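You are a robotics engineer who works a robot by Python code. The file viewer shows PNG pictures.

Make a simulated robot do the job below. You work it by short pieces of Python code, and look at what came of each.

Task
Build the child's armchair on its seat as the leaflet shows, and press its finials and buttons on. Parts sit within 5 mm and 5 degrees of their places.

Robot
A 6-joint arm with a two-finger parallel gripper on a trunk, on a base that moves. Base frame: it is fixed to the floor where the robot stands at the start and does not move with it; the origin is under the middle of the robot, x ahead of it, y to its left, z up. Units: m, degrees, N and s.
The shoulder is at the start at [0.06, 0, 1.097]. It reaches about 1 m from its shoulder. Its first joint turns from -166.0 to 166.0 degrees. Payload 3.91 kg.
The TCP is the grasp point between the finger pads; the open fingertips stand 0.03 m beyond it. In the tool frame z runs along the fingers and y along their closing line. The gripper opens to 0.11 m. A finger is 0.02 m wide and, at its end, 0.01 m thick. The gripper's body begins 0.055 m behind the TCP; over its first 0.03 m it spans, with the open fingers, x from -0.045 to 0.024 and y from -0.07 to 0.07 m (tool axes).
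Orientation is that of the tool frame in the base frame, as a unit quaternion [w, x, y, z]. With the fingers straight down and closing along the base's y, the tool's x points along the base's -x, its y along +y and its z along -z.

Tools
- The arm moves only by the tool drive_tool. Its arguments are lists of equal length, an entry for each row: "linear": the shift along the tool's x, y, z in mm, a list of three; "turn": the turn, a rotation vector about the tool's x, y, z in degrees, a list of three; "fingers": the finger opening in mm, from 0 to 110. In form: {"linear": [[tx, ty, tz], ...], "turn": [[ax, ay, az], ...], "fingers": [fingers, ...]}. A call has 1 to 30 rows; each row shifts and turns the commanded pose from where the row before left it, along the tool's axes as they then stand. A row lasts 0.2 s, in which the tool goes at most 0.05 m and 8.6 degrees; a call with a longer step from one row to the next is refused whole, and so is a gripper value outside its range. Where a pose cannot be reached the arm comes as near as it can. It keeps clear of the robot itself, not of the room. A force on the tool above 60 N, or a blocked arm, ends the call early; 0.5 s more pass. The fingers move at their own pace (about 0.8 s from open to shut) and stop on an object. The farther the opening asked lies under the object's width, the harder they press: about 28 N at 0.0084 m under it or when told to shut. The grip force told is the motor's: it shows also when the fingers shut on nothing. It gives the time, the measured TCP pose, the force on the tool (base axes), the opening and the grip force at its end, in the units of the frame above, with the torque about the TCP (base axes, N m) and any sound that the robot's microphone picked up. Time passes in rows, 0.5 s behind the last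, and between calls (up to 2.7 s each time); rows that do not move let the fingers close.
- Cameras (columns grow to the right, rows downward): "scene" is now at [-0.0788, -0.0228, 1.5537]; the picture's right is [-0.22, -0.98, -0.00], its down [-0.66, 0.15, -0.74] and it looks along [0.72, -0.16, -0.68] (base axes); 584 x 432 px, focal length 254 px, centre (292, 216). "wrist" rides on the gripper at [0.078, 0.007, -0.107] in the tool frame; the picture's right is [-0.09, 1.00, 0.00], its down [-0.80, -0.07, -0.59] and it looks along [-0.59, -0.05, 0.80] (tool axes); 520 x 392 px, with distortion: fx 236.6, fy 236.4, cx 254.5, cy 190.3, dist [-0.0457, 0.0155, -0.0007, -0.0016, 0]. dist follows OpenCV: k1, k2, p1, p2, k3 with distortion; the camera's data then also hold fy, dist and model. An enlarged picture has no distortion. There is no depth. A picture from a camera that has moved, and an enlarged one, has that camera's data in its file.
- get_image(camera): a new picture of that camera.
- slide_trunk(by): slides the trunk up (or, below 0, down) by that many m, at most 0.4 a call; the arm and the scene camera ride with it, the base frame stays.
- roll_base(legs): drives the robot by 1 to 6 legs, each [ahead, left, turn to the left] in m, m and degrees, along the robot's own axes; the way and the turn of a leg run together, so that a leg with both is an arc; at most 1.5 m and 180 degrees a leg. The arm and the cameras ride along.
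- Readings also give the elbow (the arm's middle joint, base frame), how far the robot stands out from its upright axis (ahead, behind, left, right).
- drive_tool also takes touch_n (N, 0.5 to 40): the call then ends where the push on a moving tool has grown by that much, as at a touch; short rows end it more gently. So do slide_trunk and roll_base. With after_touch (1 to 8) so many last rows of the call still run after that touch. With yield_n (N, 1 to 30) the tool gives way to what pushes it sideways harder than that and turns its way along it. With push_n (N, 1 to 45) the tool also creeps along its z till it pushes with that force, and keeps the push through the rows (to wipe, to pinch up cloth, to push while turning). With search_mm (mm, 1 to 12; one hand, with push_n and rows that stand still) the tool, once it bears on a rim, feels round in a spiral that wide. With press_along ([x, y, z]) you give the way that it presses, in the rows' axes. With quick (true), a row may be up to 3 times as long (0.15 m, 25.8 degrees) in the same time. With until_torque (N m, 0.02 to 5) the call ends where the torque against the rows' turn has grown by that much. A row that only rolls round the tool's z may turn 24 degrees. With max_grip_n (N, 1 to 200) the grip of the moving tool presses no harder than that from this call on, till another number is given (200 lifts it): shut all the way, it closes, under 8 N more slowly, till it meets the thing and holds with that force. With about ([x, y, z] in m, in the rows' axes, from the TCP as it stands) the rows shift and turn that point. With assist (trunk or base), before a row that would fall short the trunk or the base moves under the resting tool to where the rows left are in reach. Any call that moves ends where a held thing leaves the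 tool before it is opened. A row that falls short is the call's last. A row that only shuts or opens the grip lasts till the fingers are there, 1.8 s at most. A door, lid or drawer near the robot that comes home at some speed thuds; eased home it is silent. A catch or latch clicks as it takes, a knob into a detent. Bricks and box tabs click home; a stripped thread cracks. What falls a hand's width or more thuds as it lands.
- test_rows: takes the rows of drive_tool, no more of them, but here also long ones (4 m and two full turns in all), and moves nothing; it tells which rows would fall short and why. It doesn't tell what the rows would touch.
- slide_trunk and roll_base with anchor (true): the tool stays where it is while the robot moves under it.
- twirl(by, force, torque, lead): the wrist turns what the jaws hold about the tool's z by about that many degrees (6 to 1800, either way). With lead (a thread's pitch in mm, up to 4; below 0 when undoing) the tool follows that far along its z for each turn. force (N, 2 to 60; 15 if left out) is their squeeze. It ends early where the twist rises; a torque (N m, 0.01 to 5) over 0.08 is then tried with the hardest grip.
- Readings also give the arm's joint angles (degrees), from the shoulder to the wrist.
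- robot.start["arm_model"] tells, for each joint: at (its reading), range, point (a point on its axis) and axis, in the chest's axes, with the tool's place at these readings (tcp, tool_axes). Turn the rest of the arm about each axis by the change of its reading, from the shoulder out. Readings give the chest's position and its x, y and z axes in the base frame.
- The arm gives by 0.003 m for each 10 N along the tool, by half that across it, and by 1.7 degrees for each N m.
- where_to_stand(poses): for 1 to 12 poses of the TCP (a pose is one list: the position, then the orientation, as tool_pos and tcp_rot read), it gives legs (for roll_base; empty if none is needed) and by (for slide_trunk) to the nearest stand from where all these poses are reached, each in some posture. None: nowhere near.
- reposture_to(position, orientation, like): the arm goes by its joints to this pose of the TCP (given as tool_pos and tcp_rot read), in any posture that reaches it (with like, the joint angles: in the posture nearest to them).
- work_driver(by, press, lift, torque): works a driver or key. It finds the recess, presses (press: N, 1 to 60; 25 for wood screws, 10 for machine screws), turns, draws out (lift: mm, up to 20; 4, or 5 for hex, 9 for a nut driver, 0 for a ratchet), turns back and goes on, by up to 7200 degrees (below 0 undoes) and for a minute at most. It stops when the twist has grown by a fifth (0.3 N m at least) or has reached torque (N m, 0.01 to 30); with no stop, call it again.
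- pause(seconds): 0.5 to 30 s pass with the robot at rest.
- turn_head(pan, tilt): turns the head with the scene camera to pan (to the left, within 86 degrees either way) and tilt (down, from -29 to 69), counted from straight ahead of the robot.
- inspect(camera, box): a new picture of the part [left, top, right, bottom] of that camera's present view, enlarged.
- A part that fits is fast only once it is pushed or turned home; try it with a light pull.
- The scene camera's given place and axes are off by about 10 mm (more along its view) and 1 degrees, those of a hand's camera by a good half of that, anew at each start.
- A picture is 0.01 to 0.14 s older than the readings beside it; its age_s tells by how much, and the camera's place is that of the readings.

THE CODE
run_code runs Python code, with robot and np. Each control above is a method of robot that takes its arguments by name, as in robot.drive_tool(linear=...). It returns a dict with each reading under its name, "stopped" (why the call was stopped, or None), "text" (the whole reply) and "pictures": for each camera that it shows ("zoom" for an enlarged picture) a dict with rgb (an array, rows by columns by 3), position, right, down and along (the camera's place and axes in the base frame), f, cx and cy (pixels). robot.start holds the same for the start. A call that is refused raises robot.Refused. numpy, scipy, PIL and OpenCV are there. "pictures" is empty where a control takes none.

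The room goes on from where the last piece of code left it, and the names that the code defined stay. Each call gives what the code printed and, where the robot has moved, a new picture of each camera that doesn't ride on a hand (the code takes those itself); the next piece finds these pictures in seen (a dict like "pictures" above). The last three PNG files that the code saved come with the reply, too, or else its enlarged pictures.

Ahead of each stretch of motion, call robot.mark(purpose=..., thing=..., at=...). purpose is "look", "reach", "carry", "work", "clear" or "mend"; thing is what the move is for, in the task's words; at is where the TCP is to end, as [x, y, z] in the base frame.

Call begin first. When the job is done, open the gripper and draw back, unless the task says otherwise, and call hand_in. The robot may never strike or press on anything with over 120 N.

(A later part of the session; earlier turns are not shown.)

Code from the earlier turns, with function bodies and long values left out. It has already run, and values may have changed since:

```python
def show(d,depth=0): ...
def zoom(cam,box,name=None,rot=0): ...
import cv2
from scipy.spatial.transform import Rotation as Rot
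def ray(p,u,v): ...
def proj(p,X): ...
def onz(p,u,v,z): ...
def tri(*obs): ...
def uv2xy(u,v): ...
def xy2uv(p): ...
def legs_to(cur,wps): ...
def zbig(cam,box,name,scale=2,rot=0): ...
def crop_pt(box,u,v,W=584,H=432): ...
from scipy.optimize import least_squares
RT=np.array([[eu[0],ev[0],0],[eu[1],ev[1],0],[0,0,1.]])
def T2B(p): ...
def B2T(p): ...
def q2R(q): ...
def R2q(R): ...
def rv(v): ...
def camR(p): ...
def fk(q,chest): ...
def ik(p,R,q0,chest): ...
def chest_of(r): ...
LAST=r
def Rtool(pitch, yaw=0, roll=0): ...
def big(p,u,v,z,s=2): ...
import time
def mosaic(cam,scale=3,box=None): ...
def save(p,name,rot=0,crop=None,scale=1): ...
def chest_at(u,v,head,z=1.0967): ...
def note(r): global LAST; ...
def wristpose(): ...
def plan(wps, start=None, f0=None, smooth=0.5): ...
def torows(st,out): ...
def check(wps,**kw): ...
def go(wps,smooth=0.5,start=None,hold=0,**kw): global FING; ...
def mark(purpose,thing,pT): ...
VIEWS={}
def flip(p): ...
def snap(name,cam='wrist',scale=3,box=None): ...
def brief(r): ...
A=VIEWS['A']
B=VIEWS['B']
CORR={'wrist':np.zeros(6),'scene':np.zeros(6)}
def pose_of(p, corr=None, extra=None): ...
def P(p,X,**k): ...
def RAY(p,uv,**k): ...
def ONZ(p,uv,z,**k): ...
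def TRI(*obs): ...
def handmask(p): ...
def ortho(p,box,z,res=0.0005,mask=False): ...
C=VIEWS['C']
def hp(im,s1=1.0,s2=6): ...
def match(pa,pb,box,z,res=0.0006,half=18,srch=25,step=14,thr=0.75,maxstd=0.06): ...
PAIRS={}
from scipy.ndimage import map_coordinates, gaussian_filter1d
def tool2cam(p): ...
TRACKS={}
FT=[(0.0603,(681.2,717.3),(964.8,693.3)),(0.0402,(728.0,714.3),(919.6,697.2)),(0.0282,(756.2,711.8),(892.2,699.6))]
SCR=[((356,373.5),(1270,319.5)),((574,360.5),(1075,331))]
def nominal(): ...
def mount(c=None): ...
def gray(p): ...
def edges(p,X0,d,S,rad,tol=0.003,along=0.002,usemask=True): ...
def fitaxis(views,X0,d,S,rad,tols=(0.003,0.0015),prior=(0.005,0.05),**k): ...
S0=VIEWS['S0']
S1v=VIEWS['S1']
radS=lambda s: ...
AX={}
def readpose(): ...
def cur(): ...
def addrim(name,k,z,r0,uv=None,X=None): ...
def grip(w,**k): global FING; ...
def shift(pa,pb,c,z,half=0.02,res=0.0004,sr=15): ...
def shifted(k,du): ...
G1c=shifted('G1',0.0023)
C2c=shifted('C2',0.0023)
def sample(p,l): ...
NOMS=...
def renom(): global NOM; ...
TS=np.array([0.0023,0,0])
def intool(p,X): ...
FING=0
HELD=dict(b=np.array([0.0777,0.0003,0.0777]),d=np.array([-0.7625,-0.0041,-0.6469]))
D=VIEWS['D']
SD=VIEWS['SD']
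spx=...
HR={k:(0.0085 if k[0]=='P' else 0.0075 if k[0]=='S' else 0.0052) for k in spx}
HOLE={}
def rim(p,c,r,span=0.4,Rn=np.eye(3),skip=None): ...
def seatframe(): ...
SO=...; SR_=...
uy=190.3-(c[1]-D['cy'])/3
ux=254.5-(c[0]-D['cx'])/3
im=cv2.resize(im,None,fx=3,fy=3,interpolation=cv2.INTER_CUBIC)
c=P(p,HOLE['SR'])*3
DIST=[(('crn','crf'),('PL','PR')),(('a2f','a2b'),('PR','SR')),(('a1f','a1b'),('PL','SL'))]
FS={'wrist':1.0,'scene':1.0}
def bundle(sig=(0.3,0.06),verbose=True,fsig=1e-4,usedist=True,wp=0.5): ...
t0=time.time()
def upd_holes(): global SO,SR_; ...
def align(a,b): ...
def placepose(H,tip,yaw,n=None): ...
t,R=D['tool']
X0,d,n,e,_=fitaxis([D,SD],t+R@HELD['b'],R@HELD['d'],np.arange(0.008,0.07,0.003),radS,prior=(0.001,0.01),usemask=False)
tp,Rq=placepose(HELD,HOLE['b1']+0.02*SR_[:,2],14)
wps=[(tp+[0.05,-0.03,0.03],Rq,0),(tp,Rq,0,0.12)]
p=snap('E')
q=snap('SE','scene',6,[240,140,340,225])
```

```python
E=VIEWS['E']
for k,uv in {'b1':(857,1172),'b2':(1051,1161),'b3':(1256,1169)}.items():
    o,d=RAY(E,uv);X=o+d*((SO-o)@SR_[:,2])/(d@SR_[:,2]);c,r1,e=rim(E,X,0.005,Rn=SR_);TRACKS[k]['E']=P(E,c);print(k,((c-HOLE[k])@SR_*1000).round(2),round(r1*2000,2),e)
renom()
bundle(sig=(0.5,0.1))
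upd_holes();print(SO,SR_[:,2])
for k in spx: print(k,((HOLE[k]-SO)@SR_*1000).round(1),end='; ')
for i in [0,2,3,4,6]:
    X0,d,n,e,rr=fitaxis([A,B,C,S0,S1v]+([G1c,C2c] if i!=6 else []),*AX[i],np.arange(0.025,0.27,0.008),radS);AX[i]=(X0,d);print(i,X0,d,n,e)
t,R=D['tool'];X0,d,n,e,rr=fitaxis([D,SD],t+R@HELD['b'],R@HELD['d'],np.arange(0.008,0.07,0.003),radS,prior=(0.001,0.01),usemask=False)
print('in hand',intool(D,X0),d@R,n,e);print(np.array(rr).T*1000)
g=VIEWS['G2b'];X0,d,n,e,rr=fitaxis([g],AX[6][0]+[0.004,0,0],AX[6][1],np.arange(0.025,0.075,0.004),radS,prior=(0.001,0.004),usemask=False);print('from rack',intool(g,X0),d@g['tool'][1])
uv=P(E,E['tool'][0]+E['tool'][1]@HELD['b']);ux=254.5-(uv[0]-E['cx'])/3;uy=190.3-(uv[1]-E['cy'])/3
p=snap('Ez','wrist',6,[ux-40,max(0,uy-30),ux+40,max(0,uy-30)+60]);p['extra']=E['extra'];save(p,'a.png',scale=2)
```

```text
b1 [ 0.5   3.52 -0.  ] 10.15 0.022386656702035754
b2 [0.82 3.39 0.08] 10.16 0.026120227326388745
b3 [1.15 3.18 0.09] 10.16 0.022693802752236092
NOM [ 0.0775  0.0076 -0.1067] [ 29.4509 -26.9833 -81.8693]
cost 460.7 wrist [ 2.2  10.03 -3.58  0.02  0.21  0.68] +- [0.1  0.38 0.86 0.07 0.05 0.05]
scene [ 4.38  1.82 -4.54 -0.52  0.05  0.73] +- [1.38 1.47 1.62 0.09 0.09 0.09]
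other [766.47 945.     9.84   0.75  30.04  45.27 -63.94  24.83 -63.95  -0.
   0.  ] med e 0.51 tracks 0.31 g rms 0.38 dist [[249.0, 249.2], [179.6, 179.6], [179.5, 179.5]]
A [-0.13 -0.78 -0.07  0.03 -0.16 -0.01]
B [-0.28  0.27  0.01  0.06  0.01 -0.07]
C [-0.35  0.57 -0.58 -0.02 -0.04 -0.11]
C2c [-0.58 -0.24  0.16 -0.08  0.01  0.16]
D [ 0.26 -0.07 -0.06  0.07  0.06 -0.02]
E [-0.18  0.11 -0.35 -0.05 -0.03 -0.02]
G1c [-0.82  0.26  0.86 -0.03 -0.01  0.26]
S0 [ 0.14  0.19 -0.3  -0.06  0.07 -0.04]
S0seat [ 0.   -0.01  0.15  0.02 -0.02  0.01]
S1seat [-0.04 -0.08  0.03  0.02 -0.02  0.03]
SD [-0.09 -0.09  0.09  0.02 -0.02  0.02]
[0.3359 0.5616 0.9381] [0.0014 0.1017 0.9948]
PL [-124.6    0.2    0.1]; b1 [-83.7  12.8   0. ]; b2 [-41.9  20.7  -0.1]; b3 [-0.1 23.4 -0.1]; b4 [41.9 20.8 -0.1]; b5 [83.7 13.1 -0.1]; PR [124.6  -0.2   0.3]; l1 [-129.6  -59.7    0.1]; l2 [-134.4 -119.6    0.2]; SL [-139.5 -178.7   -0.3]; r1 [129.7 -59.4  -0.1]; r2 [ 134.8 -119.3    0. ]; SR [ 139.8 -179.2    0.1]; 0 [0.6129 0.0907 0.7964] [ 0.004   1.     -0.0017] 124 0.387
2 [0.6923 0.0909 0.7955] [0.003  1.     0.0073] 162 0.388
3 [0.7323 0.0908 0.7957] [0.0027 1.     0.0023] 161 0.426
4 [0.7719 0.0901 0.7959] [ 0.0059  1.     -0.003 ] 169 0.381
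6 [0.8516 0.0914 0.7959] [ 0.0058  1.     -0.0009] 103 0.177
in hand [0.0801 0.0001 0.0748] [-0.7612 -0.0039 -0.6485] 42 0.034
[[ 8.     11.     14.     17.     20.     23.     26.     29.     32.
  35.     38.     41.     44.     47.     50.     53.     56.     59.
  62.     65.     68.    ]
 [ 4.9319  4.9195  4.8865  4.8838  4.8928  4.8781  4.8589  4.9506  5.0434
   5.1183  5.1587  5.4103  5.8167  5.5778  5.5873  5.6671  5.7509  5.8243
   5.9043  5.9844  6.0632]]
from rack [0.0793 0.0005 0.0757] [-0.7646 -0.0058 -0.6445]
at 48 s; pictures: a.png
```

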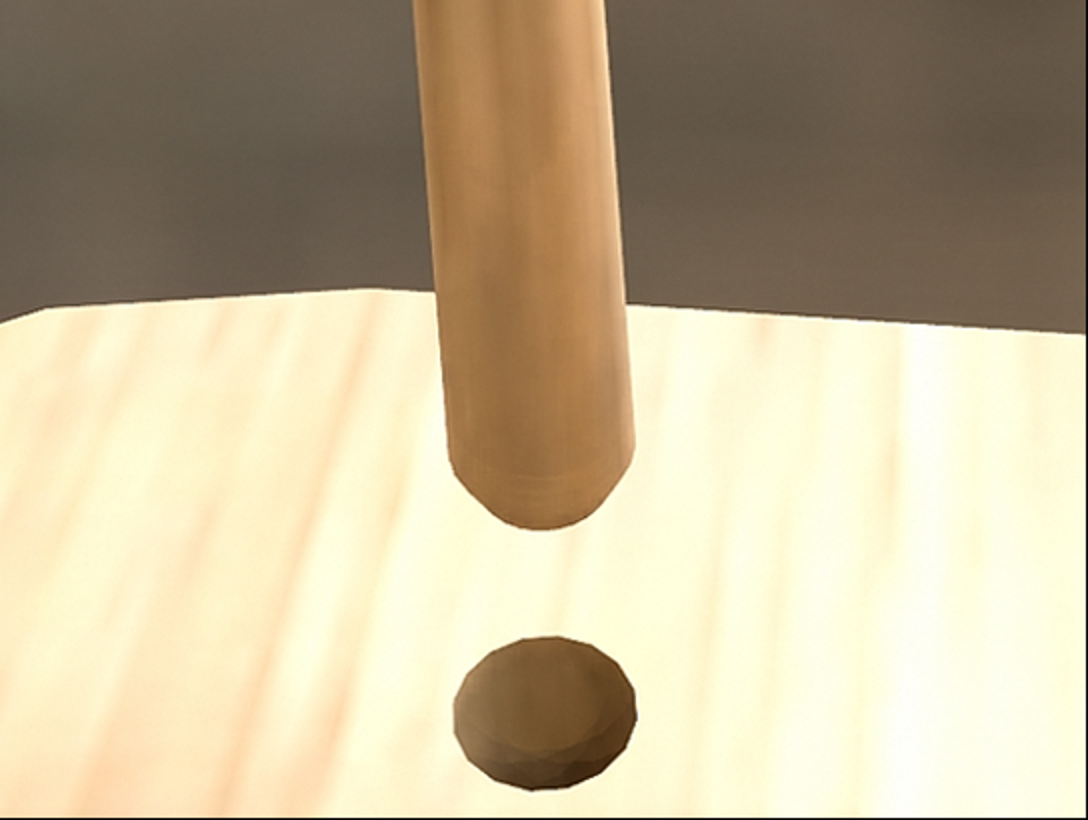

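```python
def toolof(p):
    o,Rc=pose_of(p);t,Rm=mount();R=Rc@Rm.T;return o-R@t,R
def S(X): return ((np.array(X)-SO)@SR_*1000)
HELD=dict(b=np.array([0.0796,0.0002,0.0754]),d=np.array([-0.7628,-0.0045,-0.6466]))
def rel(p,H,k):
    t,R=toolof(p);b=t+R@H['b'];d=R@H['d']@SR_;e=S(b)-S(HOLE[k]);print('foot-hole mm',e.round(2),'lean deg',np.degrees(d[:2]).round(2));return e
rel(E,HELD,'b1');print(toolof(E)[0],cur()[0])
n_=SR_[:,2]
t1,R1=placepose(HELD,HOLE['b1']+0.004*n_,14)
r=go([(t1,R1,0,0.04)],start=toolof(E),smooth=0.3)
p=snap('F','wrist',4,[100,0,420,90]);save(p,'a.png')
def locate(p,ks,sig=(1.5,0.15),verbose=True):
    p['extra']=np.zeros(6);ob={}
    for k in ks:
        uv=P(p,HOLE[k]);h,w=p['rgb'].shape[:2];m=p['f']*HR[k]/0.2*0.8
        if not(m<uv[0]<w-m and m<uv[1]<h-m): continue
        c,r1,e=rim(p,HOLE[k],HR[k]*0.97,span=0.6,Rn=SR_);c,r1,e=rim(p,c,r1,span=0.25,Rn=SR_)
        if e<0.12 and abs(r1/HR[k]-0.97)<0.08: ob[k]=P(p,c)
    def f(x): return np.r_[np.concatenate([(P(p,HOLE[k],extra=x)-uv)/(p['f']/2000) for k,uv in ob.items()]),x/np.repeat(sig,3)]
    if ob:
        s=least_squares(f,np.zeros(6));p['extra']=s.x
        if verbose: print('located by',list(ob),s.x.round(2),'rms',s.fun[:-6].std().round(2))
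    else: print('no holes seen')
    return ob
locate(p,['b2','b3','b4']);rel(p,HELD,'b1')
```

```text
foot-hole mm [ 2.24 -4.72 20.12] lean deg [-0.21  0.17]
[0.2554 0.5773 1.067 ] [0.2556 0.5778 1.0671]
t 49.3 T [0.2506 0.58   1.0516] pitch 45.8 yaw 13.9 roll 1.0 F [0.2 0.4 0.2] M [-0.02 -0.02  0.01] w 0.0126 28.6  
located by ['b2', 'b3'] [ 2.2   0.84  0.08 -0.02  0.04 -0.03] rms 0.13
foot-hole mm [-0.28  0.54  4.12] lean deg [-0.2  -0.13]
at 49 s; pictures: scene, a.png
```

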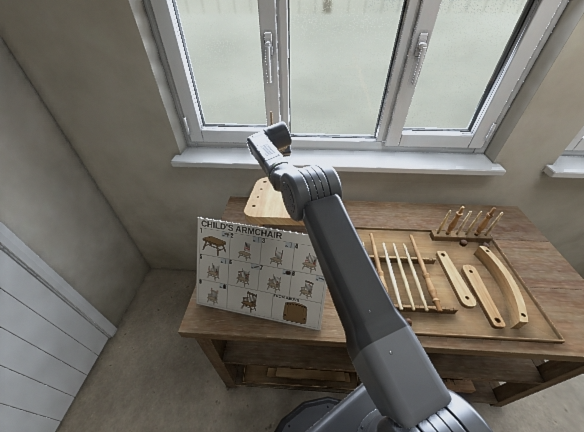

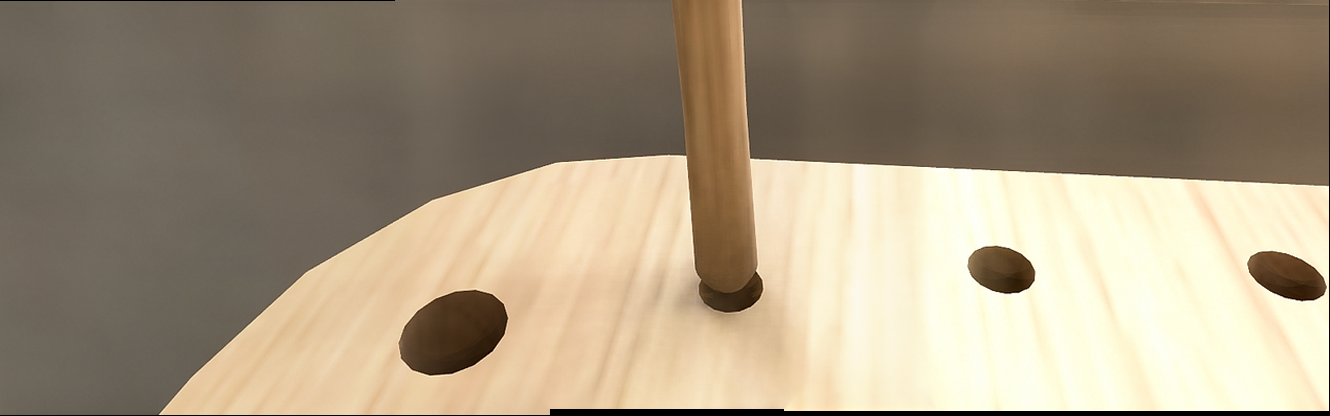

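```python
F_=VIEWS['F']
t1,R1=placepose(HELD,HOLE['b1']+0.002*n_,14)
mark('work','long back spindle 1',t1-0.027*n_)
r=go([(t1,R1,0,0.02),(t1-0.014*n_,R1,0,0.02)],start=toolof(F_),smooth=0.1,touch_n=6)
p=snap('F2','wrist',4,[100,0,420,90]);save(p,'a.png');locate(p,['PL','b2','b3','b4']);rel(p,HELD,'b1')
```

```text
t 50.6 T [0.2517 0.5762 1.0338] pitch 45.9 yaw 13.9 roll 1.4 F [ 0.2 -0.3  0.2] M [ 0.04 -0.13  0.02] w 0.0126 27.9  
located by ['PL', 'b2', 'b3'] [ 2.01 -0.94  1.3   0.04  0.05 -0.02] rms 0.08
foot-hole mm [ -0.27  -0.36 -12.22] lean deg [0.18 0.01]
at 51 s; pictures: scene, a.png
```

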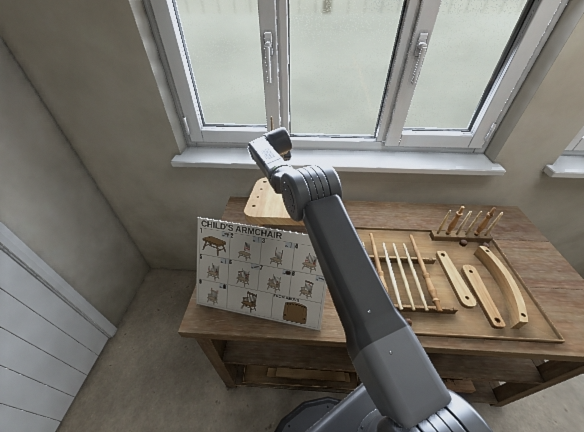

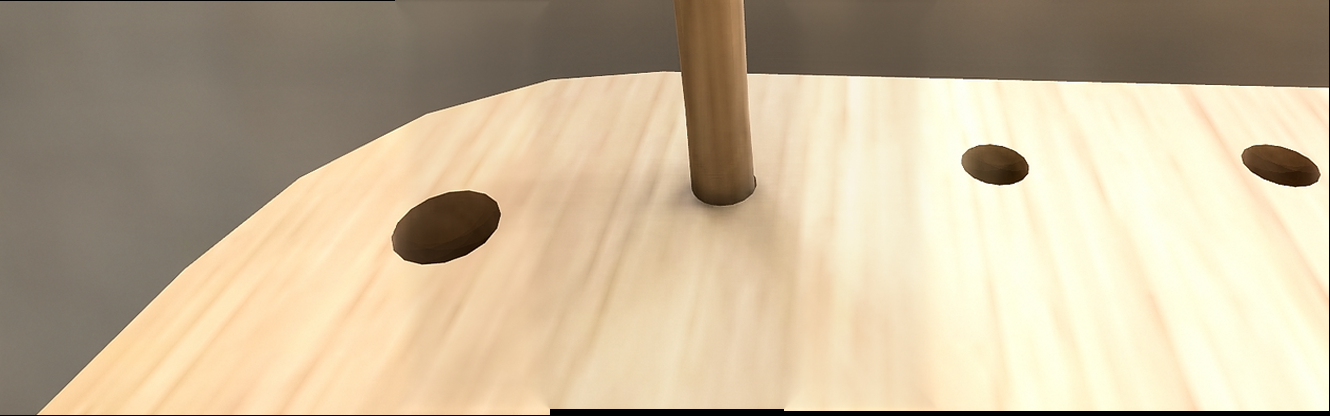

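```python
t,R=toolof(VIEWS['F2'])
r=go([(t-0.02*n_,R,0,0.015)],start=(t,R),smooth=0.1,touch_n=8)
p=snap('F3','wrist',4,[100,0,420,110]);save(p,'a.png');locate(p,['PL','b2','b3','b4']);rel(p,HELD,'b1')
```

```text
t 52.7 T [0.2524 0.5763 1.025 ] pitch 45.6 yaw 13.8 roll 1.4 F [0.5 0.7 0. ] M [ 0.05 -0.01  0.02] w 0.0126 28.2 STOP: stopped in row 8: the force on the tool changed by as much as was asked; the commanded pose now lies on the row's line, as far along as the tool got
   > stopped in row 8: the force on the tool changed by as much as was asked; the commanded pose now lies on the row's line, as far along as the tool got
located by ['PL', 'b2', 'b3'] [ 1.26  1.19  0.43 -0.03  0.01 -0.01] rms 0.17
foot-hole mm [ -0.5   -0.21 -23.05] lean deg [ 0.28 -0.21]
at 53 s; pictures: scene, a.png
```

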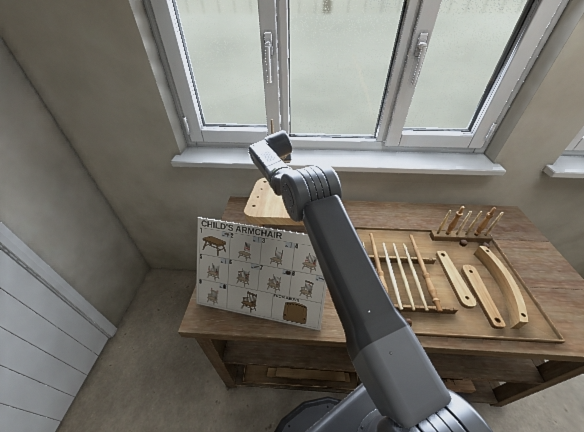

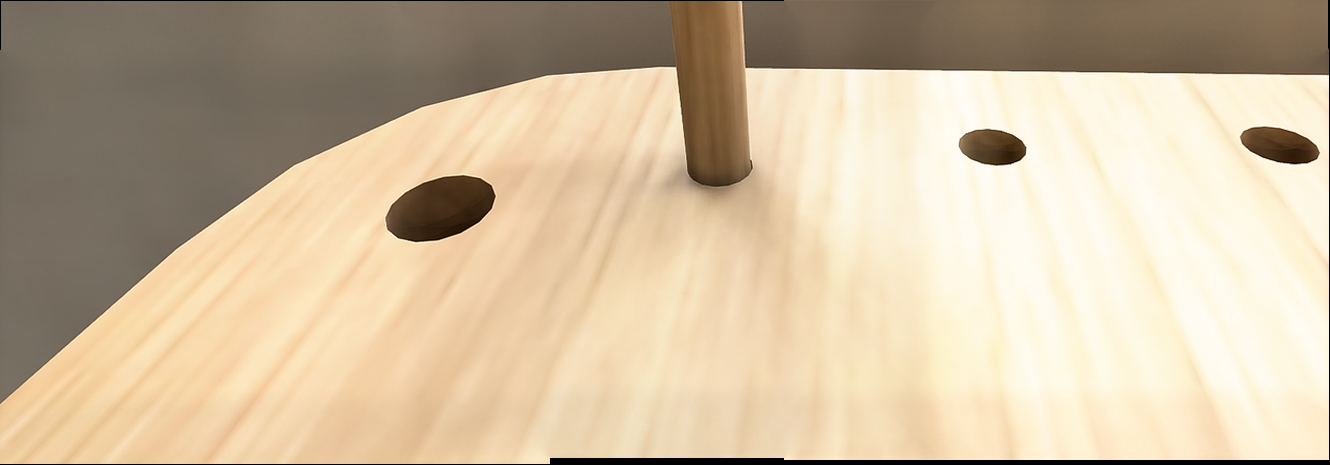

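```python
t,R=toolof(VIEWS['F3'])
r=go([(t-0.004*n_,R,0,0.01)],start=(t,R),smooth=0.1,hold=2)
p=snap('F4','wrist',4,[100,0,420,110]);locate(p,['PL','b2','b3','b4']);rel(p,HELD,'b1')
# where the foot really is along the axis, from the close picture
Ez=VIEWS['Ez'];t,R=toolof(Ez);b=t+R@HELD['b'];d=R@HELD['d'];e1=np.cross(d,[1,0,0]);e1/=np.linalg.norm(e1);e2=np.cross(d,e1)
im=cv2.resize(Ez['rgb'],None,fx=2,fy=2,interpolation=cv2.INTER_CUBIC)
for s,rr,col in[(0,0.0033,(255,0,0)),(0.003,0.0049,(0,255,0))]:
    for a in np.linspace(0,6.28,40):
        q=P(Ez,b+s*d+rr*(np.cos(a)*e1+np.sin(a)*e2))*2+.5;cv2.circle(im,(int(q[0]),int(q[1])),1,col,-1)
save(im,'a.png',crop=(350,300,750,600),scale=2)
```

```text
t 53.8 T [0.2526 0.5767 1.0247] pitch 45.4 yaw 13.8 roll 1.5 F [-0.5  1.3  6.9] M [ 0.11 -0.    0.  ] w 0.0126 27.4  
   > mean force: [0.26, 1.31, 6.66]
located by ['PL', 'b2', 'b3'] [ 1.1   1.02 -0.48 -0.04 -0.02 -0.06] rms 0.17
foot-hole mm [ -0.51  -0.28 -23.13] lean deg [ 0.38 -0.42]
at 54 s; pictures: scene, a.png
```

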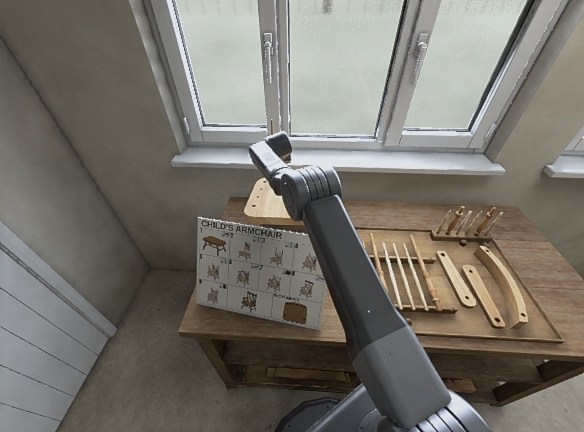

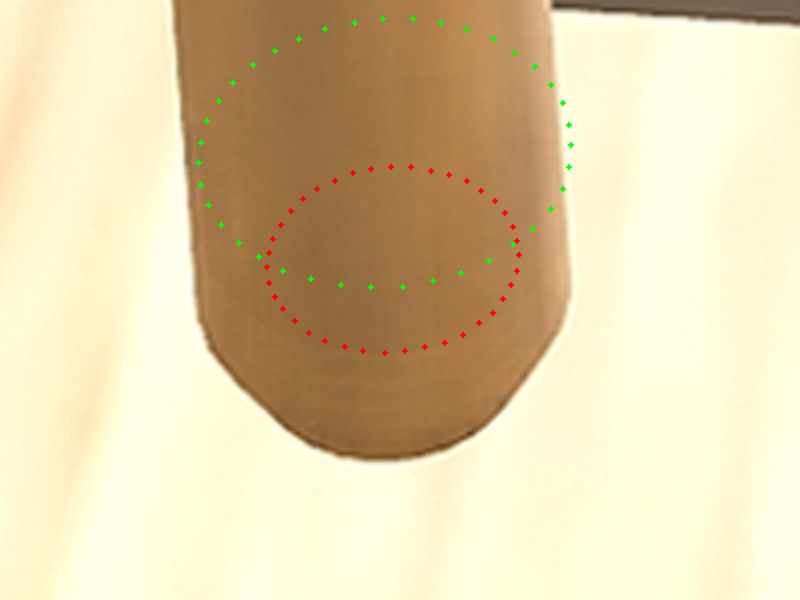

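```python
t,R=toolof(VIEWS['F4'])
r=go([(t-0.005*n_,R,0,0.012)],start=(t,R),smooth=0.1,hold=2)
p=snap('F5','wrist',4,[100,0,420,110]);locate(p,['PL','b2','b3','b4']);rel(p,HELD,'b1');save(p,'a.png')
```

```text
t 54.9 T [0.2535 0.5755 1.0247] pitch 45.1 yaw 13.9 roll 1.4 F [ 1.   0.5 14.1] M [ 0.05 -0.1  -0.01] w 0.0126 28.4  
   > mean force: [1.66, 1.22, 13.98]
located by ['PL', 'b2', 'b3'] [ 0.23  1.05  0.29 -0.03 -0.02 -0.03] rms 0.13
foot-hole mm [ -0.55  -0.17 -23.16] lean deg [ 0.31 -0.77]
at 55 s; pictures: scene, a.png
```

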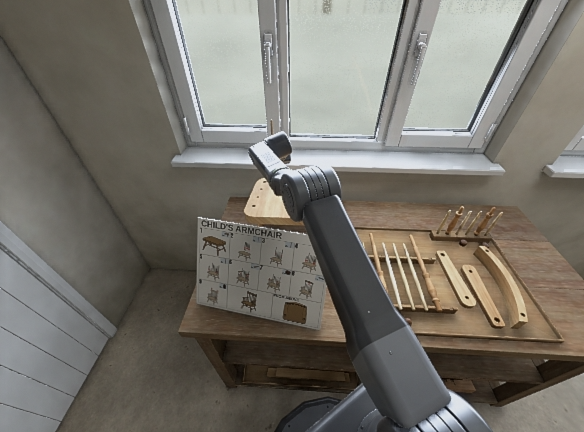

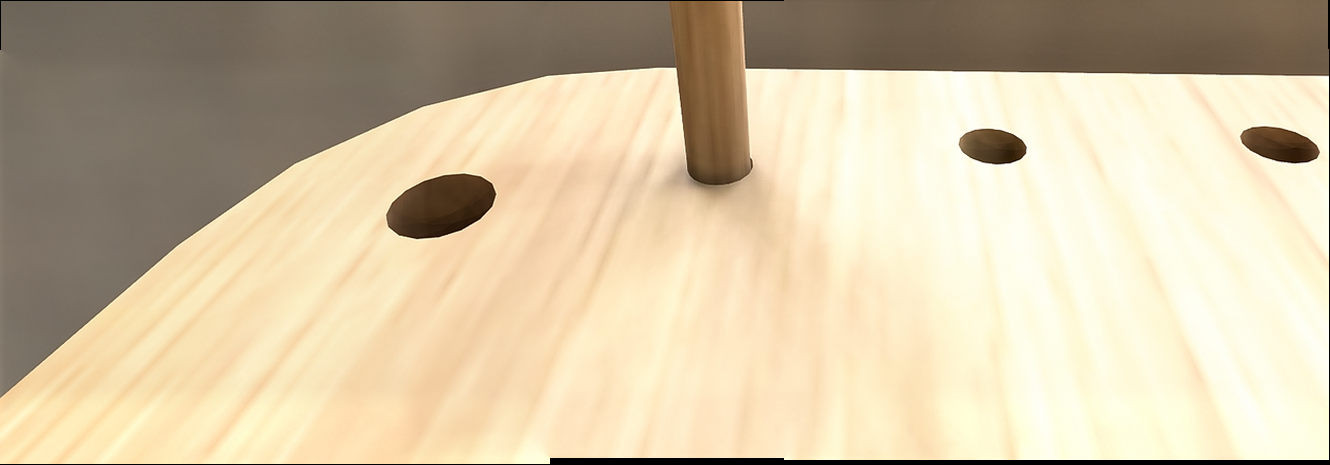

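```python
ZF=0.7665
def locate_tray(p,refs=('B','C','A'),verbose=True,sig=(2,0.2),ts=None):
    p['extra']=np.zeros(6);ts=TS if ts is None else ts
    o,_=pose_of(p);box=[max(0.59,o[0]-0.2),min(1.15,o[0]+0.2),0.04,0.47]
    for it in range(2):
        X=[];U=[]
        for k in refs:
            rf=dict(VIEWS[k]);rf['position']=np.array(rf['position'])+RT@ts
            for a,b in match(p,rf,box,ZF,res=0.0005,half=16,srch=10 if it==0 else 4,step=14,thr=0.66): X.append(ONZ(rf,b,ZF));U.append(a)
        X=np.array(X);U=np.array(U)
        if len(X)<8: print('few matches',len(X));return
        s=least_squares(lambda x:np.r_[((P(p,X,extra=x)-U)/1.5).ravel(),x/np.repeat(sig,3)],p['extra'],loss='cauchy');p['extra']=s.x
    if verbose: print('tray located',len(X),s.x.round(2),'med',np.median(np.abs(s.fun)).round(2))
g=VIEWS['G2b'];locate_tray(g);t,R=toolof(g);print(t,g['tool'][0])
HELD['b']=HELD['b']-0.0035*HELD['d']
bw=t+R@HELD['b'];print('foot on the rack',bw,R@HELD['d'])
def release(k,push,w=26):
    global FING
    t,R=cur();u=R.T@n_*push*1000
    r=note(robot.drive_tool(linear=[list(map(float,u)),[0,0,0],[0,0,0]],turn=[[0,0,0]]*3,fingers=[0,w,w]));FING=w;brief(r)
mark('clear','long back spindle 1',cur()[0]+[0,-0.05,0.05])
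release('b1',0.008)
def pickpose(u,v=0.192,z=0.796,off=0.014,yaw=-0.2):
    R=Rtool(130,yaw);return np.array([u,v,z])-off*R[:,2],R
G,Rp=pickpose(0.7752)
t,R=cur()
wps=[(t-0.07*R[:,2],R,26,0.15),([0.55,0.36,1.09],Rtool(78,8),24),([0.74,0.22,0.93],Rtool(120,0),20),(G+[0,0,0.045],Rp,20,0.15)]
check(wps);mark('reach','long back spindle 2',G);r=go(wps)
p=snap('H');NOMS.append(sample(p,LAST));locate_tray(p);print(toolof(p)[0],G);save(p,'a.png',scale=0.6)
q=snap('SH','scene',5,[230,100,345,230]);save(q,'b.png')
```

```text
tray located 91 [-0.86  0.9   0.32  0.23  0.06  0.12] med 0.35
[0.8552 0.2004 0.8025] [0.8559 0.2008 0.8025]
foot on the rack [0.8544 0.0875 0.7958] [0.0097 0.9999 0.006 ]
t 55.8 T [0.2513 0.5761 1.0222] pitch 45.8 yaw 14.0 roll 1.6 F [-0.7 -0.7  0. ] M [-0.01 -0.01  0.  ] w 0.0259 0.0  
   > mean force: [-0.28, -0.14, 0.02]
rows 22 err 0.0 
 min [-81.  44.   0.  22. -13.  36. -10.] 
 max [-41.  75.   0.  67.   1.  88.  20.] 
 step [3. 5. 0. 7. 3. 4. 3.] 
 end [-41.  72.   0.  59.  -8.  88. -10.]
t 61.3 T [0.7743 0.199  0.852 ] pitch 129.9 yaw -0.6 roll 0.2 F [ 0.4 -0.1 -0.8] M [ 0.03 -0.01  0.03] w 0.0206 0.0  
tray located 106 [-2.57  2.82 -2.    0.41  0.2  -0.23] med 0.49
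[0.772  0.1974 0.8541] [0.7752 0.201  0.8067]
at 61 s; pictures: scene, a.png, b.png
```

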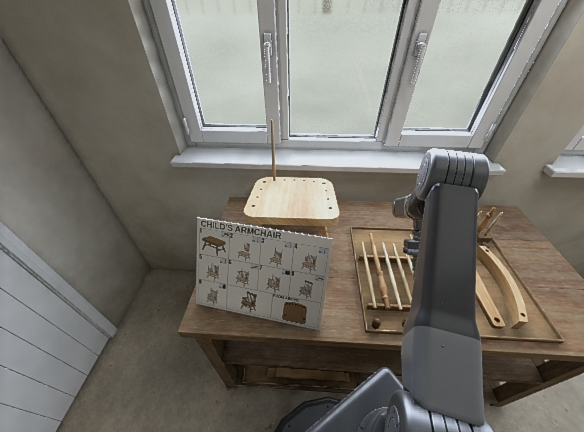

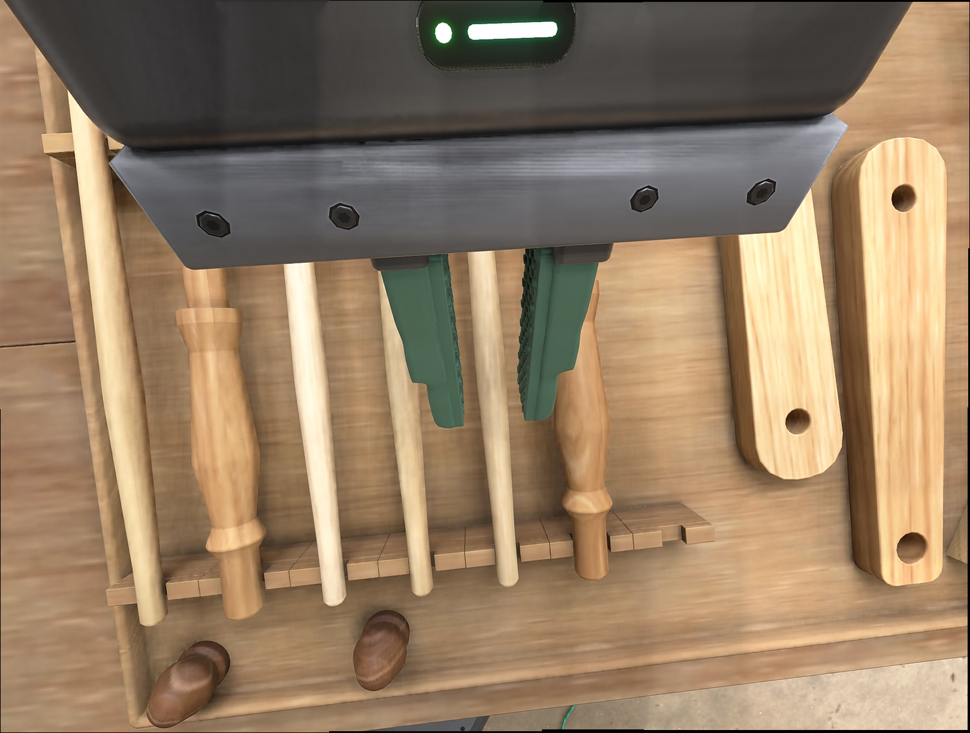

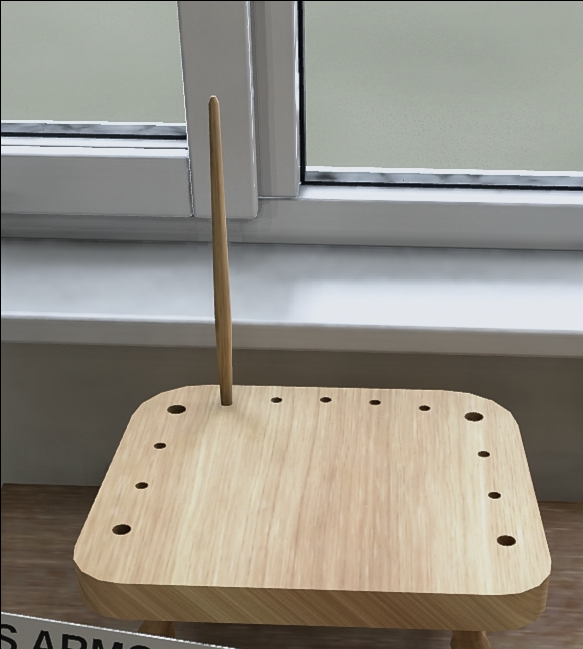

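```python
g=VIEWS['G2b'];locate_tray(g,sig=(2,0.05));t,R=toolof(g);FOOT0=t+R@HELD['b'];D0=R@HELD['d'];print(FOOT0,D0)
radS=lambda s:np.interp(s,[0,0.03,0.106,0.25,0.28],[0.0049,0.0049,0.0067,0.0043,0.004])
def lying(p,u,rad=radS,Sr=np.arange(0.03,0.2,0.004),z=None,dz=None,v0=None):
    # lateral place of a rod lying on the rack (its height is known)
    X0=np.array([u,FOOT0[1] if v0 is None else v0,FOOT0[2] if z is None else z]);d=np.array([0.003,1,D0[2] if dz is None else dz])
    for tol in(0.004,0.0015):
        ob=edges(p,X0,d,Sr,rad,tol,usemask=False);s_=np.array([e[0] for e in ob]);N=np.array([e[1] for e in ob]);c=np.array([e[2] for e in ob]);rr=np.array([e[3] for e in ob])
        w=np.exp(-((rr-rad(s_))/0.0006)**2)
        f=lambda x:np.r_[w*((((X0+[x[0],0,0])+s_[:,None]*(d+[x[1],0,0]))*N).sum(1)-c)/2e-4,x[1]/0.02]
        s=least_squares(f,[0,0],loss='cauchy',x_scale=1e-3);X0=X0+[s.x[0],0,0];d=d+[s.x[1],0,0]
    print('rod u %.4f slope %.4f n %.0f med %.2f'%(X0[0],d[0],w.sum(),np.median(np.abs(s.fun))*0.2));return X0,d/np.linalg.norm(d)
def pick_spindle(p,u,name):
    global HELD,FING
    locate_tray(p,sig=(2,0.05));X0,d=lying(p,u);c=X0+0.106*d
    R=Rtool(130,-np.degrees(d[0]));G=c-0.014*R[:,2]
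    mark('reach',name,G)
    r=go([(G+[0,0,0.025],R,20,0.08),(G,R,20,0.07)],start=toolof(p),smooth=0.3)
    if r['stopped'] or np.linalg.norm(r['ft_force'])>4: return None
    grip(0)
    q=snap('grip');NOMS.append(sample(q,LAST));locate_tray(q,sig=(2,0.05));X0,d=lying(q,X0[0],Sr=np.arange(0.006,0.075,0.003));t,R=toolof(q)
    HELD=dict(b=(X0-t)@R,d=d@R);print(HELD,'perp',HELD['b']@np.cross([0,1,0],HELD['d']));return q
q=pick_spindle(VIEWS['H'],0.7745,'long back spindle 2')
save(q,'a.png',crop=(600,400,1100,1220))
```

```text
tray located 93 [-0.78  0.25  0.44  0.03  0.03  0.11] med 0.39
[0.8544 0.0876 0.796 ] [0.0097 0.9999 0.0026]
tray located 107 [-2.23  2.65 -1.97  0.37  0.14 -0.22] med 0.5
rod u 0.7736 slope 0.0038 n 38 med 0.02
t 62.7 T [0.7766 0.2028 0.8047] pitch 130.4 yaw -0.5 roll 0.1 F [ 0.9  0.8 -0.5] M [0.   0.02 0.01] w 0.0206 0.1  
t 63.2 T [0.777  0.2029 0.8046] pitch 130.5 yaw -0.5 roll 0.1 F [-0.3 -0.7  0.2] M [ 0.05 -0.02  0.01] w 0.0129 28.3  
   > mean force: [0.06, 0.4, -0.29]
tray located 75 [-0.42 -1.74 -0.96 -0.59 -0.16 -0.02] med 0.51
rod u 0.7753 slope 0.0054 n 20 med 0.01
{'b': array([ 0.0811, -0.0003,  0.0831]), 'd': array([-0.7526,  0.0038, -0.6585])} perp 0.009131542877927775
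at 63 s; pictures: scene, a.png
```

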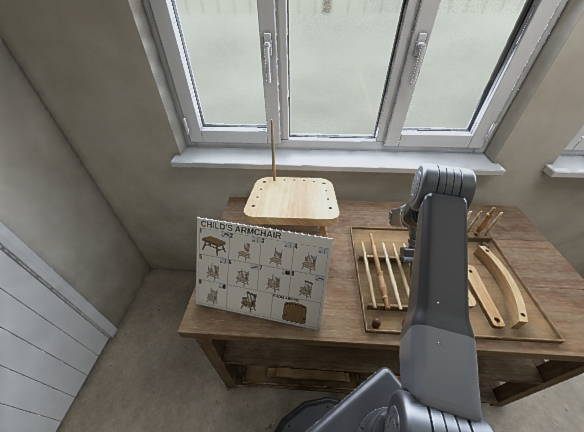

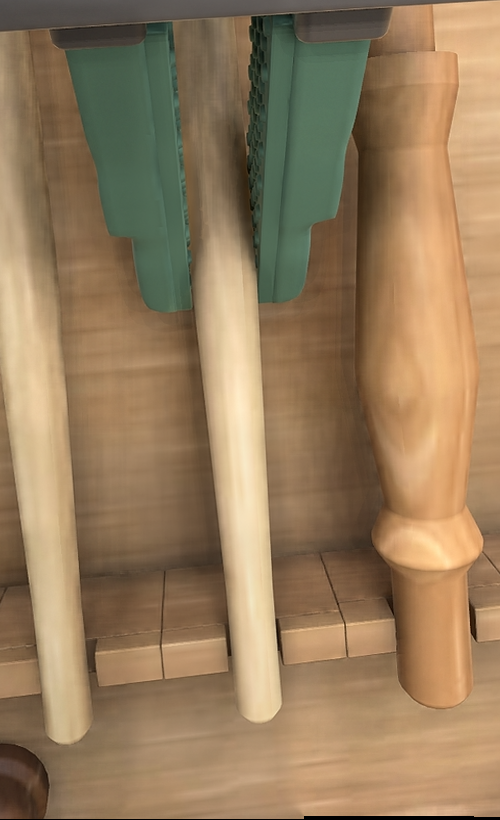

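```python
def rob(e): return np.sign(e)*np.sqrt(np.log1p(e**2))
def locate_tray(p,refs=('B','C','A'),verbose=True,sig=(2,0.1),ts=None):
    p['extra']=np.zeros(6);ts=TS if ts is None else ts
    o,_=pose_of(p);box=[max(0.59,o[0]-0.2),min(1.15,o[0]+0.2),0.04,0.47]
    for it in range(2):
        X=[];U=[]
        for k in refs:
            rf=dict(VIEWS[k]);rf['position']=np.array(rf['position'])+RT@ts
            for a,b in match(p,rf,box,ZF,res=0.0005,half=16,srch=10 if it==0 else 4,step=14,thr=0.66): X.append(ONZ(rf,b,ZF));U.append(a)
        X=np.array(X);U=np.array(U)
        if len(X)<8: print('few matches',len(X));return
        w=min(1,np.sqrt(25/len(X)))
        s=least_squares(lambda x:np.r_[w*rob(((P(p,X,extra=x)-U)/1.5).ravel()),x/np.repeat(sig,3)],p['extra']);p['extra']=s.x
    if verbose: print('tray located',len(X),s.x.round(2),'med px',np.median(np.abs(P(p,X)-U)).round(2))
H1=dict(b=np.array([0.0796,0.0002,0.0754])-0.0035*np.array([-0.7628,-0.0045,-0.6466]),d=np.array([-0.7628,-0.0045,-0.6466]))
g=VIEWS['G2b'];locate_tray(g);t,R=toolof(g);FOOT0=t+R@H1['b'];D0=R@H1['d'];print(FOOT0,D0)
def inhand(q,u,**k):
    global HELD
    locate_tray(q);X0,d=lying(q,u,Sr=np.arange(0.006,0.075,0.003),**k);t,R=toolof(q)
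    HELD=dict(b=(X0-t)@R,d=d@R);print(HELD,'perp',HELD['b']@np.cross([0,1,0],HELD['d']))
inhand(VIEWS['grip'],0.7753)
def carry_to(k,yaw,name,gap=0.012):
    t,R=cur();tp,Rq=placepose(HELD,HOLE[k]+gap*n_,yaw)
    wps=[(t+[0,0,0.05],R,0,0.12),([min(t[0],0.72)-0.03,0.29,1.01],Rtool(102,5),0),([0.52,0.44,1.115],Rtool(66,yaw),0),(tp+[0.025,-0.035,0.03],Rq,0),(tp,Rq,0,0.1)]
    check(wps);mark('carry',name,tp-(gap+0.027)*n_);r=go(wps)
    p=snap('pre','wrist',4,[40,0,480,100]);locate(p,list(HOLE_FREE));rel(p,HELD,k);return p
HOLE_FREE=[k for k in HOLE if k!='b1']
p=carry_to('b2',12,'long back spindle 2');save(p,'a.png')
```

```text
tray located 94 [-0.78  0.23  0.4   0.01  0.01  0.08] med px 0.59
[0.8544 0.0876 0.7961] [0.0093 0.9999 0.0024]
tray located 82 [-0.87  0.05 -1.31 -0.03 -0.03 -0.01] med px 0.95
rod u 0.7752 slope 0.0052 n 20 med 0.01
{'b': array([ 0.0814, -0.0003,  0.0824]), 'd': array([-0.759 ,  0.0034, -0.6511])} perp 0.009539596608220045
rows 23 err 0.0 
 min [-78.  47.   0.  19. -10.  40. -10.] 
 max [-41.  77.   0.  63.   2.  88.  16.] 
 step [3. 5. 0. 5. 3. 4. 4.] 
 end [-78.  73.   0.  19. -10.  45.  16.]
t 68.9 T [0.2942 0.5841 1.0633] pitch 46.5 yaw 11.8 roll 1.6 F [0.8 0.6 0.1] M [ 0.    0.02 -0.01] w 0.0128 28.5  
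located by ['b2', 'b3', 'b4'] [ 1.23  0.76  0.84 -0.02 -0.03 -0.09] rms 0.15
foot-hole mm [-1.07 -1.33 10.51] lean deg [-0.02  0.24]
at 69 s; pictures: scene, a.png
```

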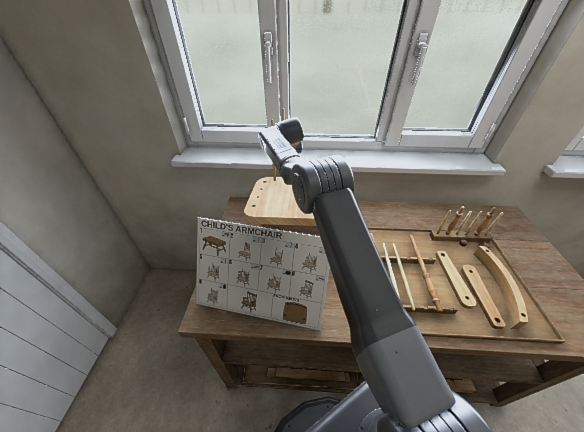

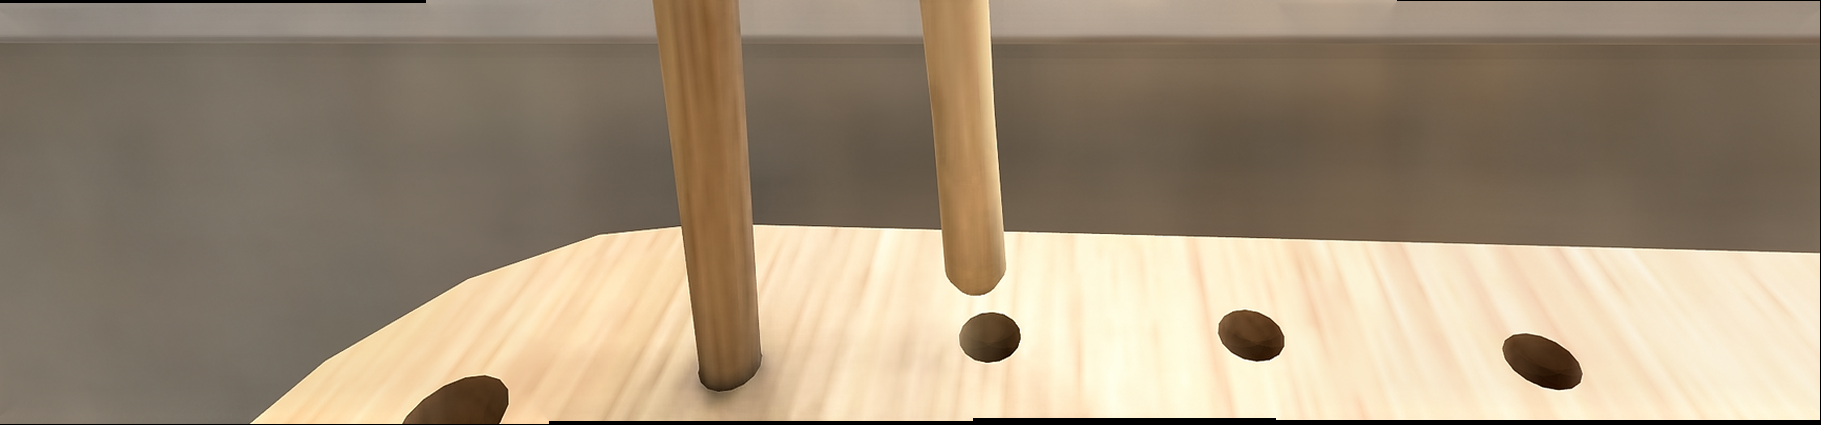

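```python
def refine_y(p,rad=radS,Sr=np.arange(0.006,0.06,0.002)):
    # sideways place of the held rod, from its outline
    t,R=toolof(p);b=HELD['b'].copy();d=HELD['d'].copy();ey=np.array([0,1.,0])
    for tol in(0.002,0.001):
        ob=edges(p,t+R@b,R@d,Sr,rad,tol,along=0.001,usemask=False);s_=np.array([e[0] for e in ob]);N=np.array([e[1] for e in ob]);c=np.array([e[2] for e in ob]);rr=np.array([e[3] for e in ob]);w=np.exp(-((rr-rad(s_))/0.0005)**2)
        f=lambda x:np.r_[w*rob((((t+((b+x[0]*ey)+s_[:,None]*(d+x[1]*ey))@R.T)*N).sum(1)-c)/1e-4),x[1]/0.005]
        s=least_squares(f,[0,0],x_scale=1e-3);b=b+s.x[0]*ey;d=d+s.x[1]*ey
    print('y change %.2f mm, %.2f deg; n %.0f; dia %.2f'%((b-HELD['b'])[1]*1000,np.degrees((d-HELD['d'])[1]),w.sum(),2000*np.median(rr[s_<0.025])));HELD['b']=b;HELD['d']=d/np.linalg.norm(d)
def insert(p,k,yaw,name,depth=0.027,touch=8,box=[40,0,480,120]):
    t1,R1=placepose(HELD,HOLE[k]+0.003*n_,yaw)
    mark('work',name,t1-(depth+0.003)*n_)
    r=go([(t1,R1,0,0.02),(t1-(depth+0.008)*n_,R1,0,0.02)],start=toolof(p),smooth=0.2,touch_n=touch)
    q=snap('in','wrist',4,box);locate(q,[h for h in HOLE_FREE if h!=k]);e=rel(q,HELD,k);save(q,'a.png');return e
refine_y(p);rel(p,HELD,'b2')
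e=insert(p,'b2',12,'long back spindle 2')
```

```text
y change 0.13 mm, -0.10 deg; n 19; dia 10.04
foot-hole mm [-1.19 -1.36 10.51] lean deg [0.08 0.26]
t 71.5 T [0.2966 0.581  1.0253] pitch 45.7 yaw 11.9 roll 1.4 F [-1.2  1.3  7.3] M [0.14 0.15 0.02] w 0.0128 27.8  
located by ['PL', 'b3', 'b4'] [ 0.25  0.3   0.57 -0.01  0.02 -0.09] rms 0.25
foot-hole mm [  0.49   0.88 -26.9 ] lean deg [ 0.05 -0.58]
at 72 s; pictures: scene, a.png
```

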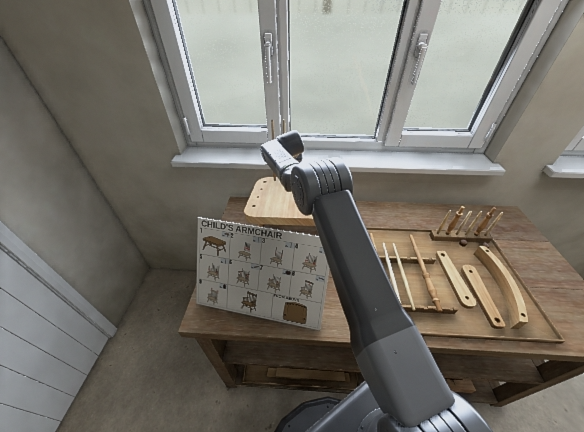

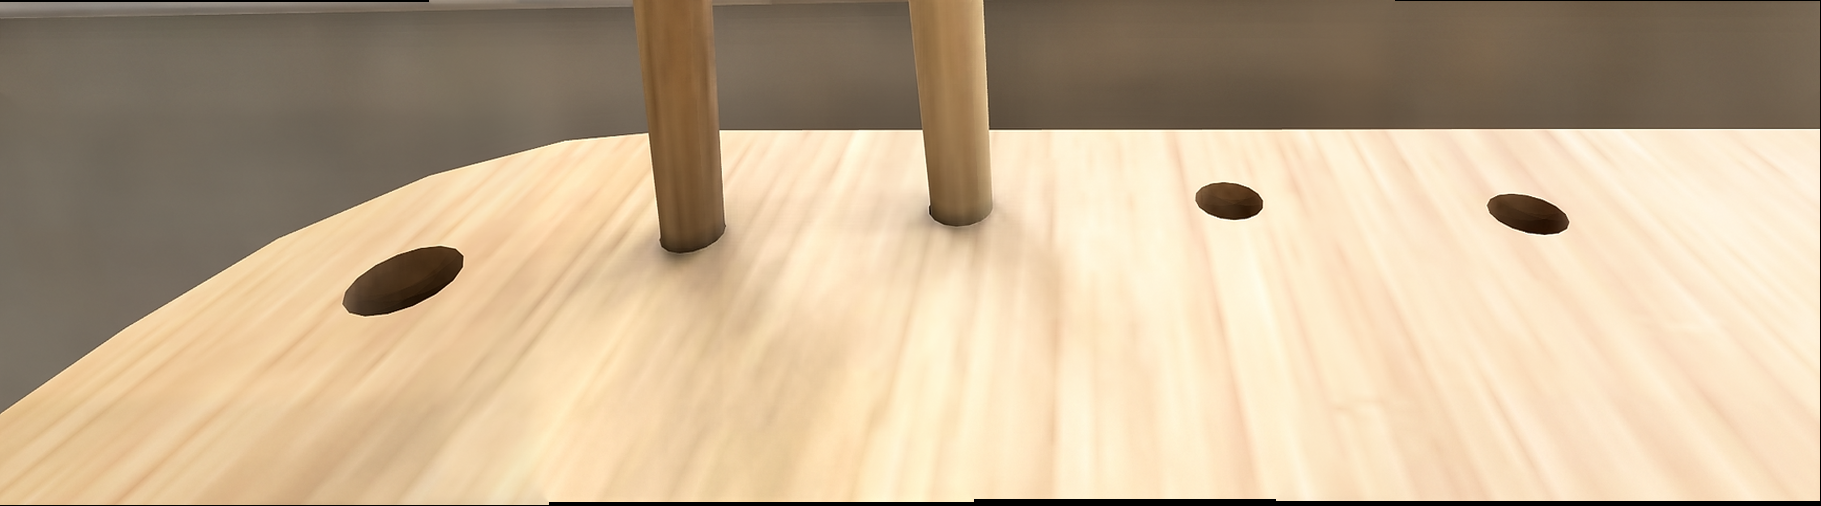

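```python
def letgo(name,w=26):
    push=max(0,(np.array(LAST['ft_force'])@RT)@n_-0.5)*0.0006
    t,R=cur();mark('clear',name,t-0.07*R[:,2]);release(None,push,w)
def to_tray(u,name,w=20,v=0.194,z=0.796,off=0.014):
    G,Rp=pickpose(u,v,z,off);t,R=cur()
    wps=[(t-0.07*R[:,2],R,None,0.15),([0.55,0.36,1.09],Rtool(78,8),w+2),([u-0.025,0.22,0.93],Rtool(120,0),w),(G+[0,0,0.045],Rp,w,0.15)]
    mark('reach',name,G);r=go(wps)
    p=snap('H');NOMS.append(sample(p,LAST));return p
def pick_spindle(p,u,name):
    locate_tray(p);X0,d=lying(p,u);c=X0+0.106*d
    R=Rtool(130,-np.degrees(d[0]));G=c-0.014*R[:,2]
    r=go([(G+[0,0,0.025],R,20,0.08),(G,R,20,0.07)],start=toolof(p),smooth=0.3)
    assert not r['stopped'] and np.linalg.norm(r['ft_force'])<4
    r=grip(0);assert 0.0115<r['width']<0.014
    q=snap('grip');NOMS.append(sample(q,LAST));inhand(q,X0[0]);save(q,'b.png',crop=(600,400,1100,1220),scale=0.5);return q
HOLE_FREE.remove('b2')
letgo('long back spindle 2')
p=to_tray(0.7345,'long back spindle 3')
pick_spindle(p,0.7345,'long back spindle 3')
p=carry_to('b3',10,'long back spindle 3');save(p,'a.png',scale=0.6);refine_y(p);rel(p,HELD,'b3');
```

```text
t 72.4 T [0.2954 0.5818 1.0241] pitch 46.3 yaw 11.9 roll 1.3 F [ 0.1 -0.3 -0.4] M [-0.02  0.   -0.02] w 0.0268 0.1  
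   > mean force: [-0.03, 0.4, -0.09]
t 77.6 T [0.7363 0.2034 0.8521] pitch 129.7 yaw -0.2 roll 0.0 F [-0.  -1.1  0. ] M [-0.02  0.02  0.02] w 0.0206 0.0  
tray located 60 [-1.08 -0.45 -0.52 -0.02 -0.05 -0.1 ] med px 0.77
rod u 0.7344 slope 0.0055 n 37 med 0.05
t 79.0 T [0.7358 0.2016 0.8063] pitch 130.2 yaw -0.2 roll 0.0 F [0.3 0.2 0.7] M [ 0.04 -0.    0.  ] w 0.0206 0.1  
t 79.8 T [0.7359 0.2016 0.8066] pitch 130.3 yaw -0.6 roll 0.0 F [ 0.1  0.  -0.1] M [-0.03 -0.02  0.05] w 0.0126 28.7  
   > mean force: [0.29, 0.17, 0.1]
tray located 61 [-1.09 -0.31 -0.76 -0.   -0.01 -0.08] med px 0.95
rod u 0.7340 slope 0.0055 n 21 med 0.01
{'b': array([ 0.08  , -0.0004,  0.0826]), 'd': array([-0.761 ,  0.0044, -0.6488])} perp 0.01094494980609182
rows 22 err 0.0 
 min [-75.  47.   0.  24. -10.  38.  -9.] 
 max [-45.  75.   0.  64.   1.  86.  16.] 
 step [2. 5. 0. 5. 3. 4. 4.] 
 end [-75.  71.   0.  24. -10.  42.  16.]
t 84.7 T [0.3336 0.5851 1.0628] pitch 45.9 yaw 10.2 roll 1.4 F [-0.4 -0.3 -0.3] M [ 0.01 -0.01 -0.01] w 0.0126 27.7  
located by ['b3', 'b4', 'b5'] [ 1.33  0.44  0.12 -0.01  0.01 -0.03] rms 0.19
foot-hole mm [-3.21 -1.15 11.55] lean deg [ 0.02 -0.25]
y change 0.13 mm, -0.12 deg; n 18; dia 10.03
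foot-hole mm [-3.34 -1.18 11.55] lean deg [ 0.13 -0.23]
at 85 s; pictures: scene, b.png, a.png
```

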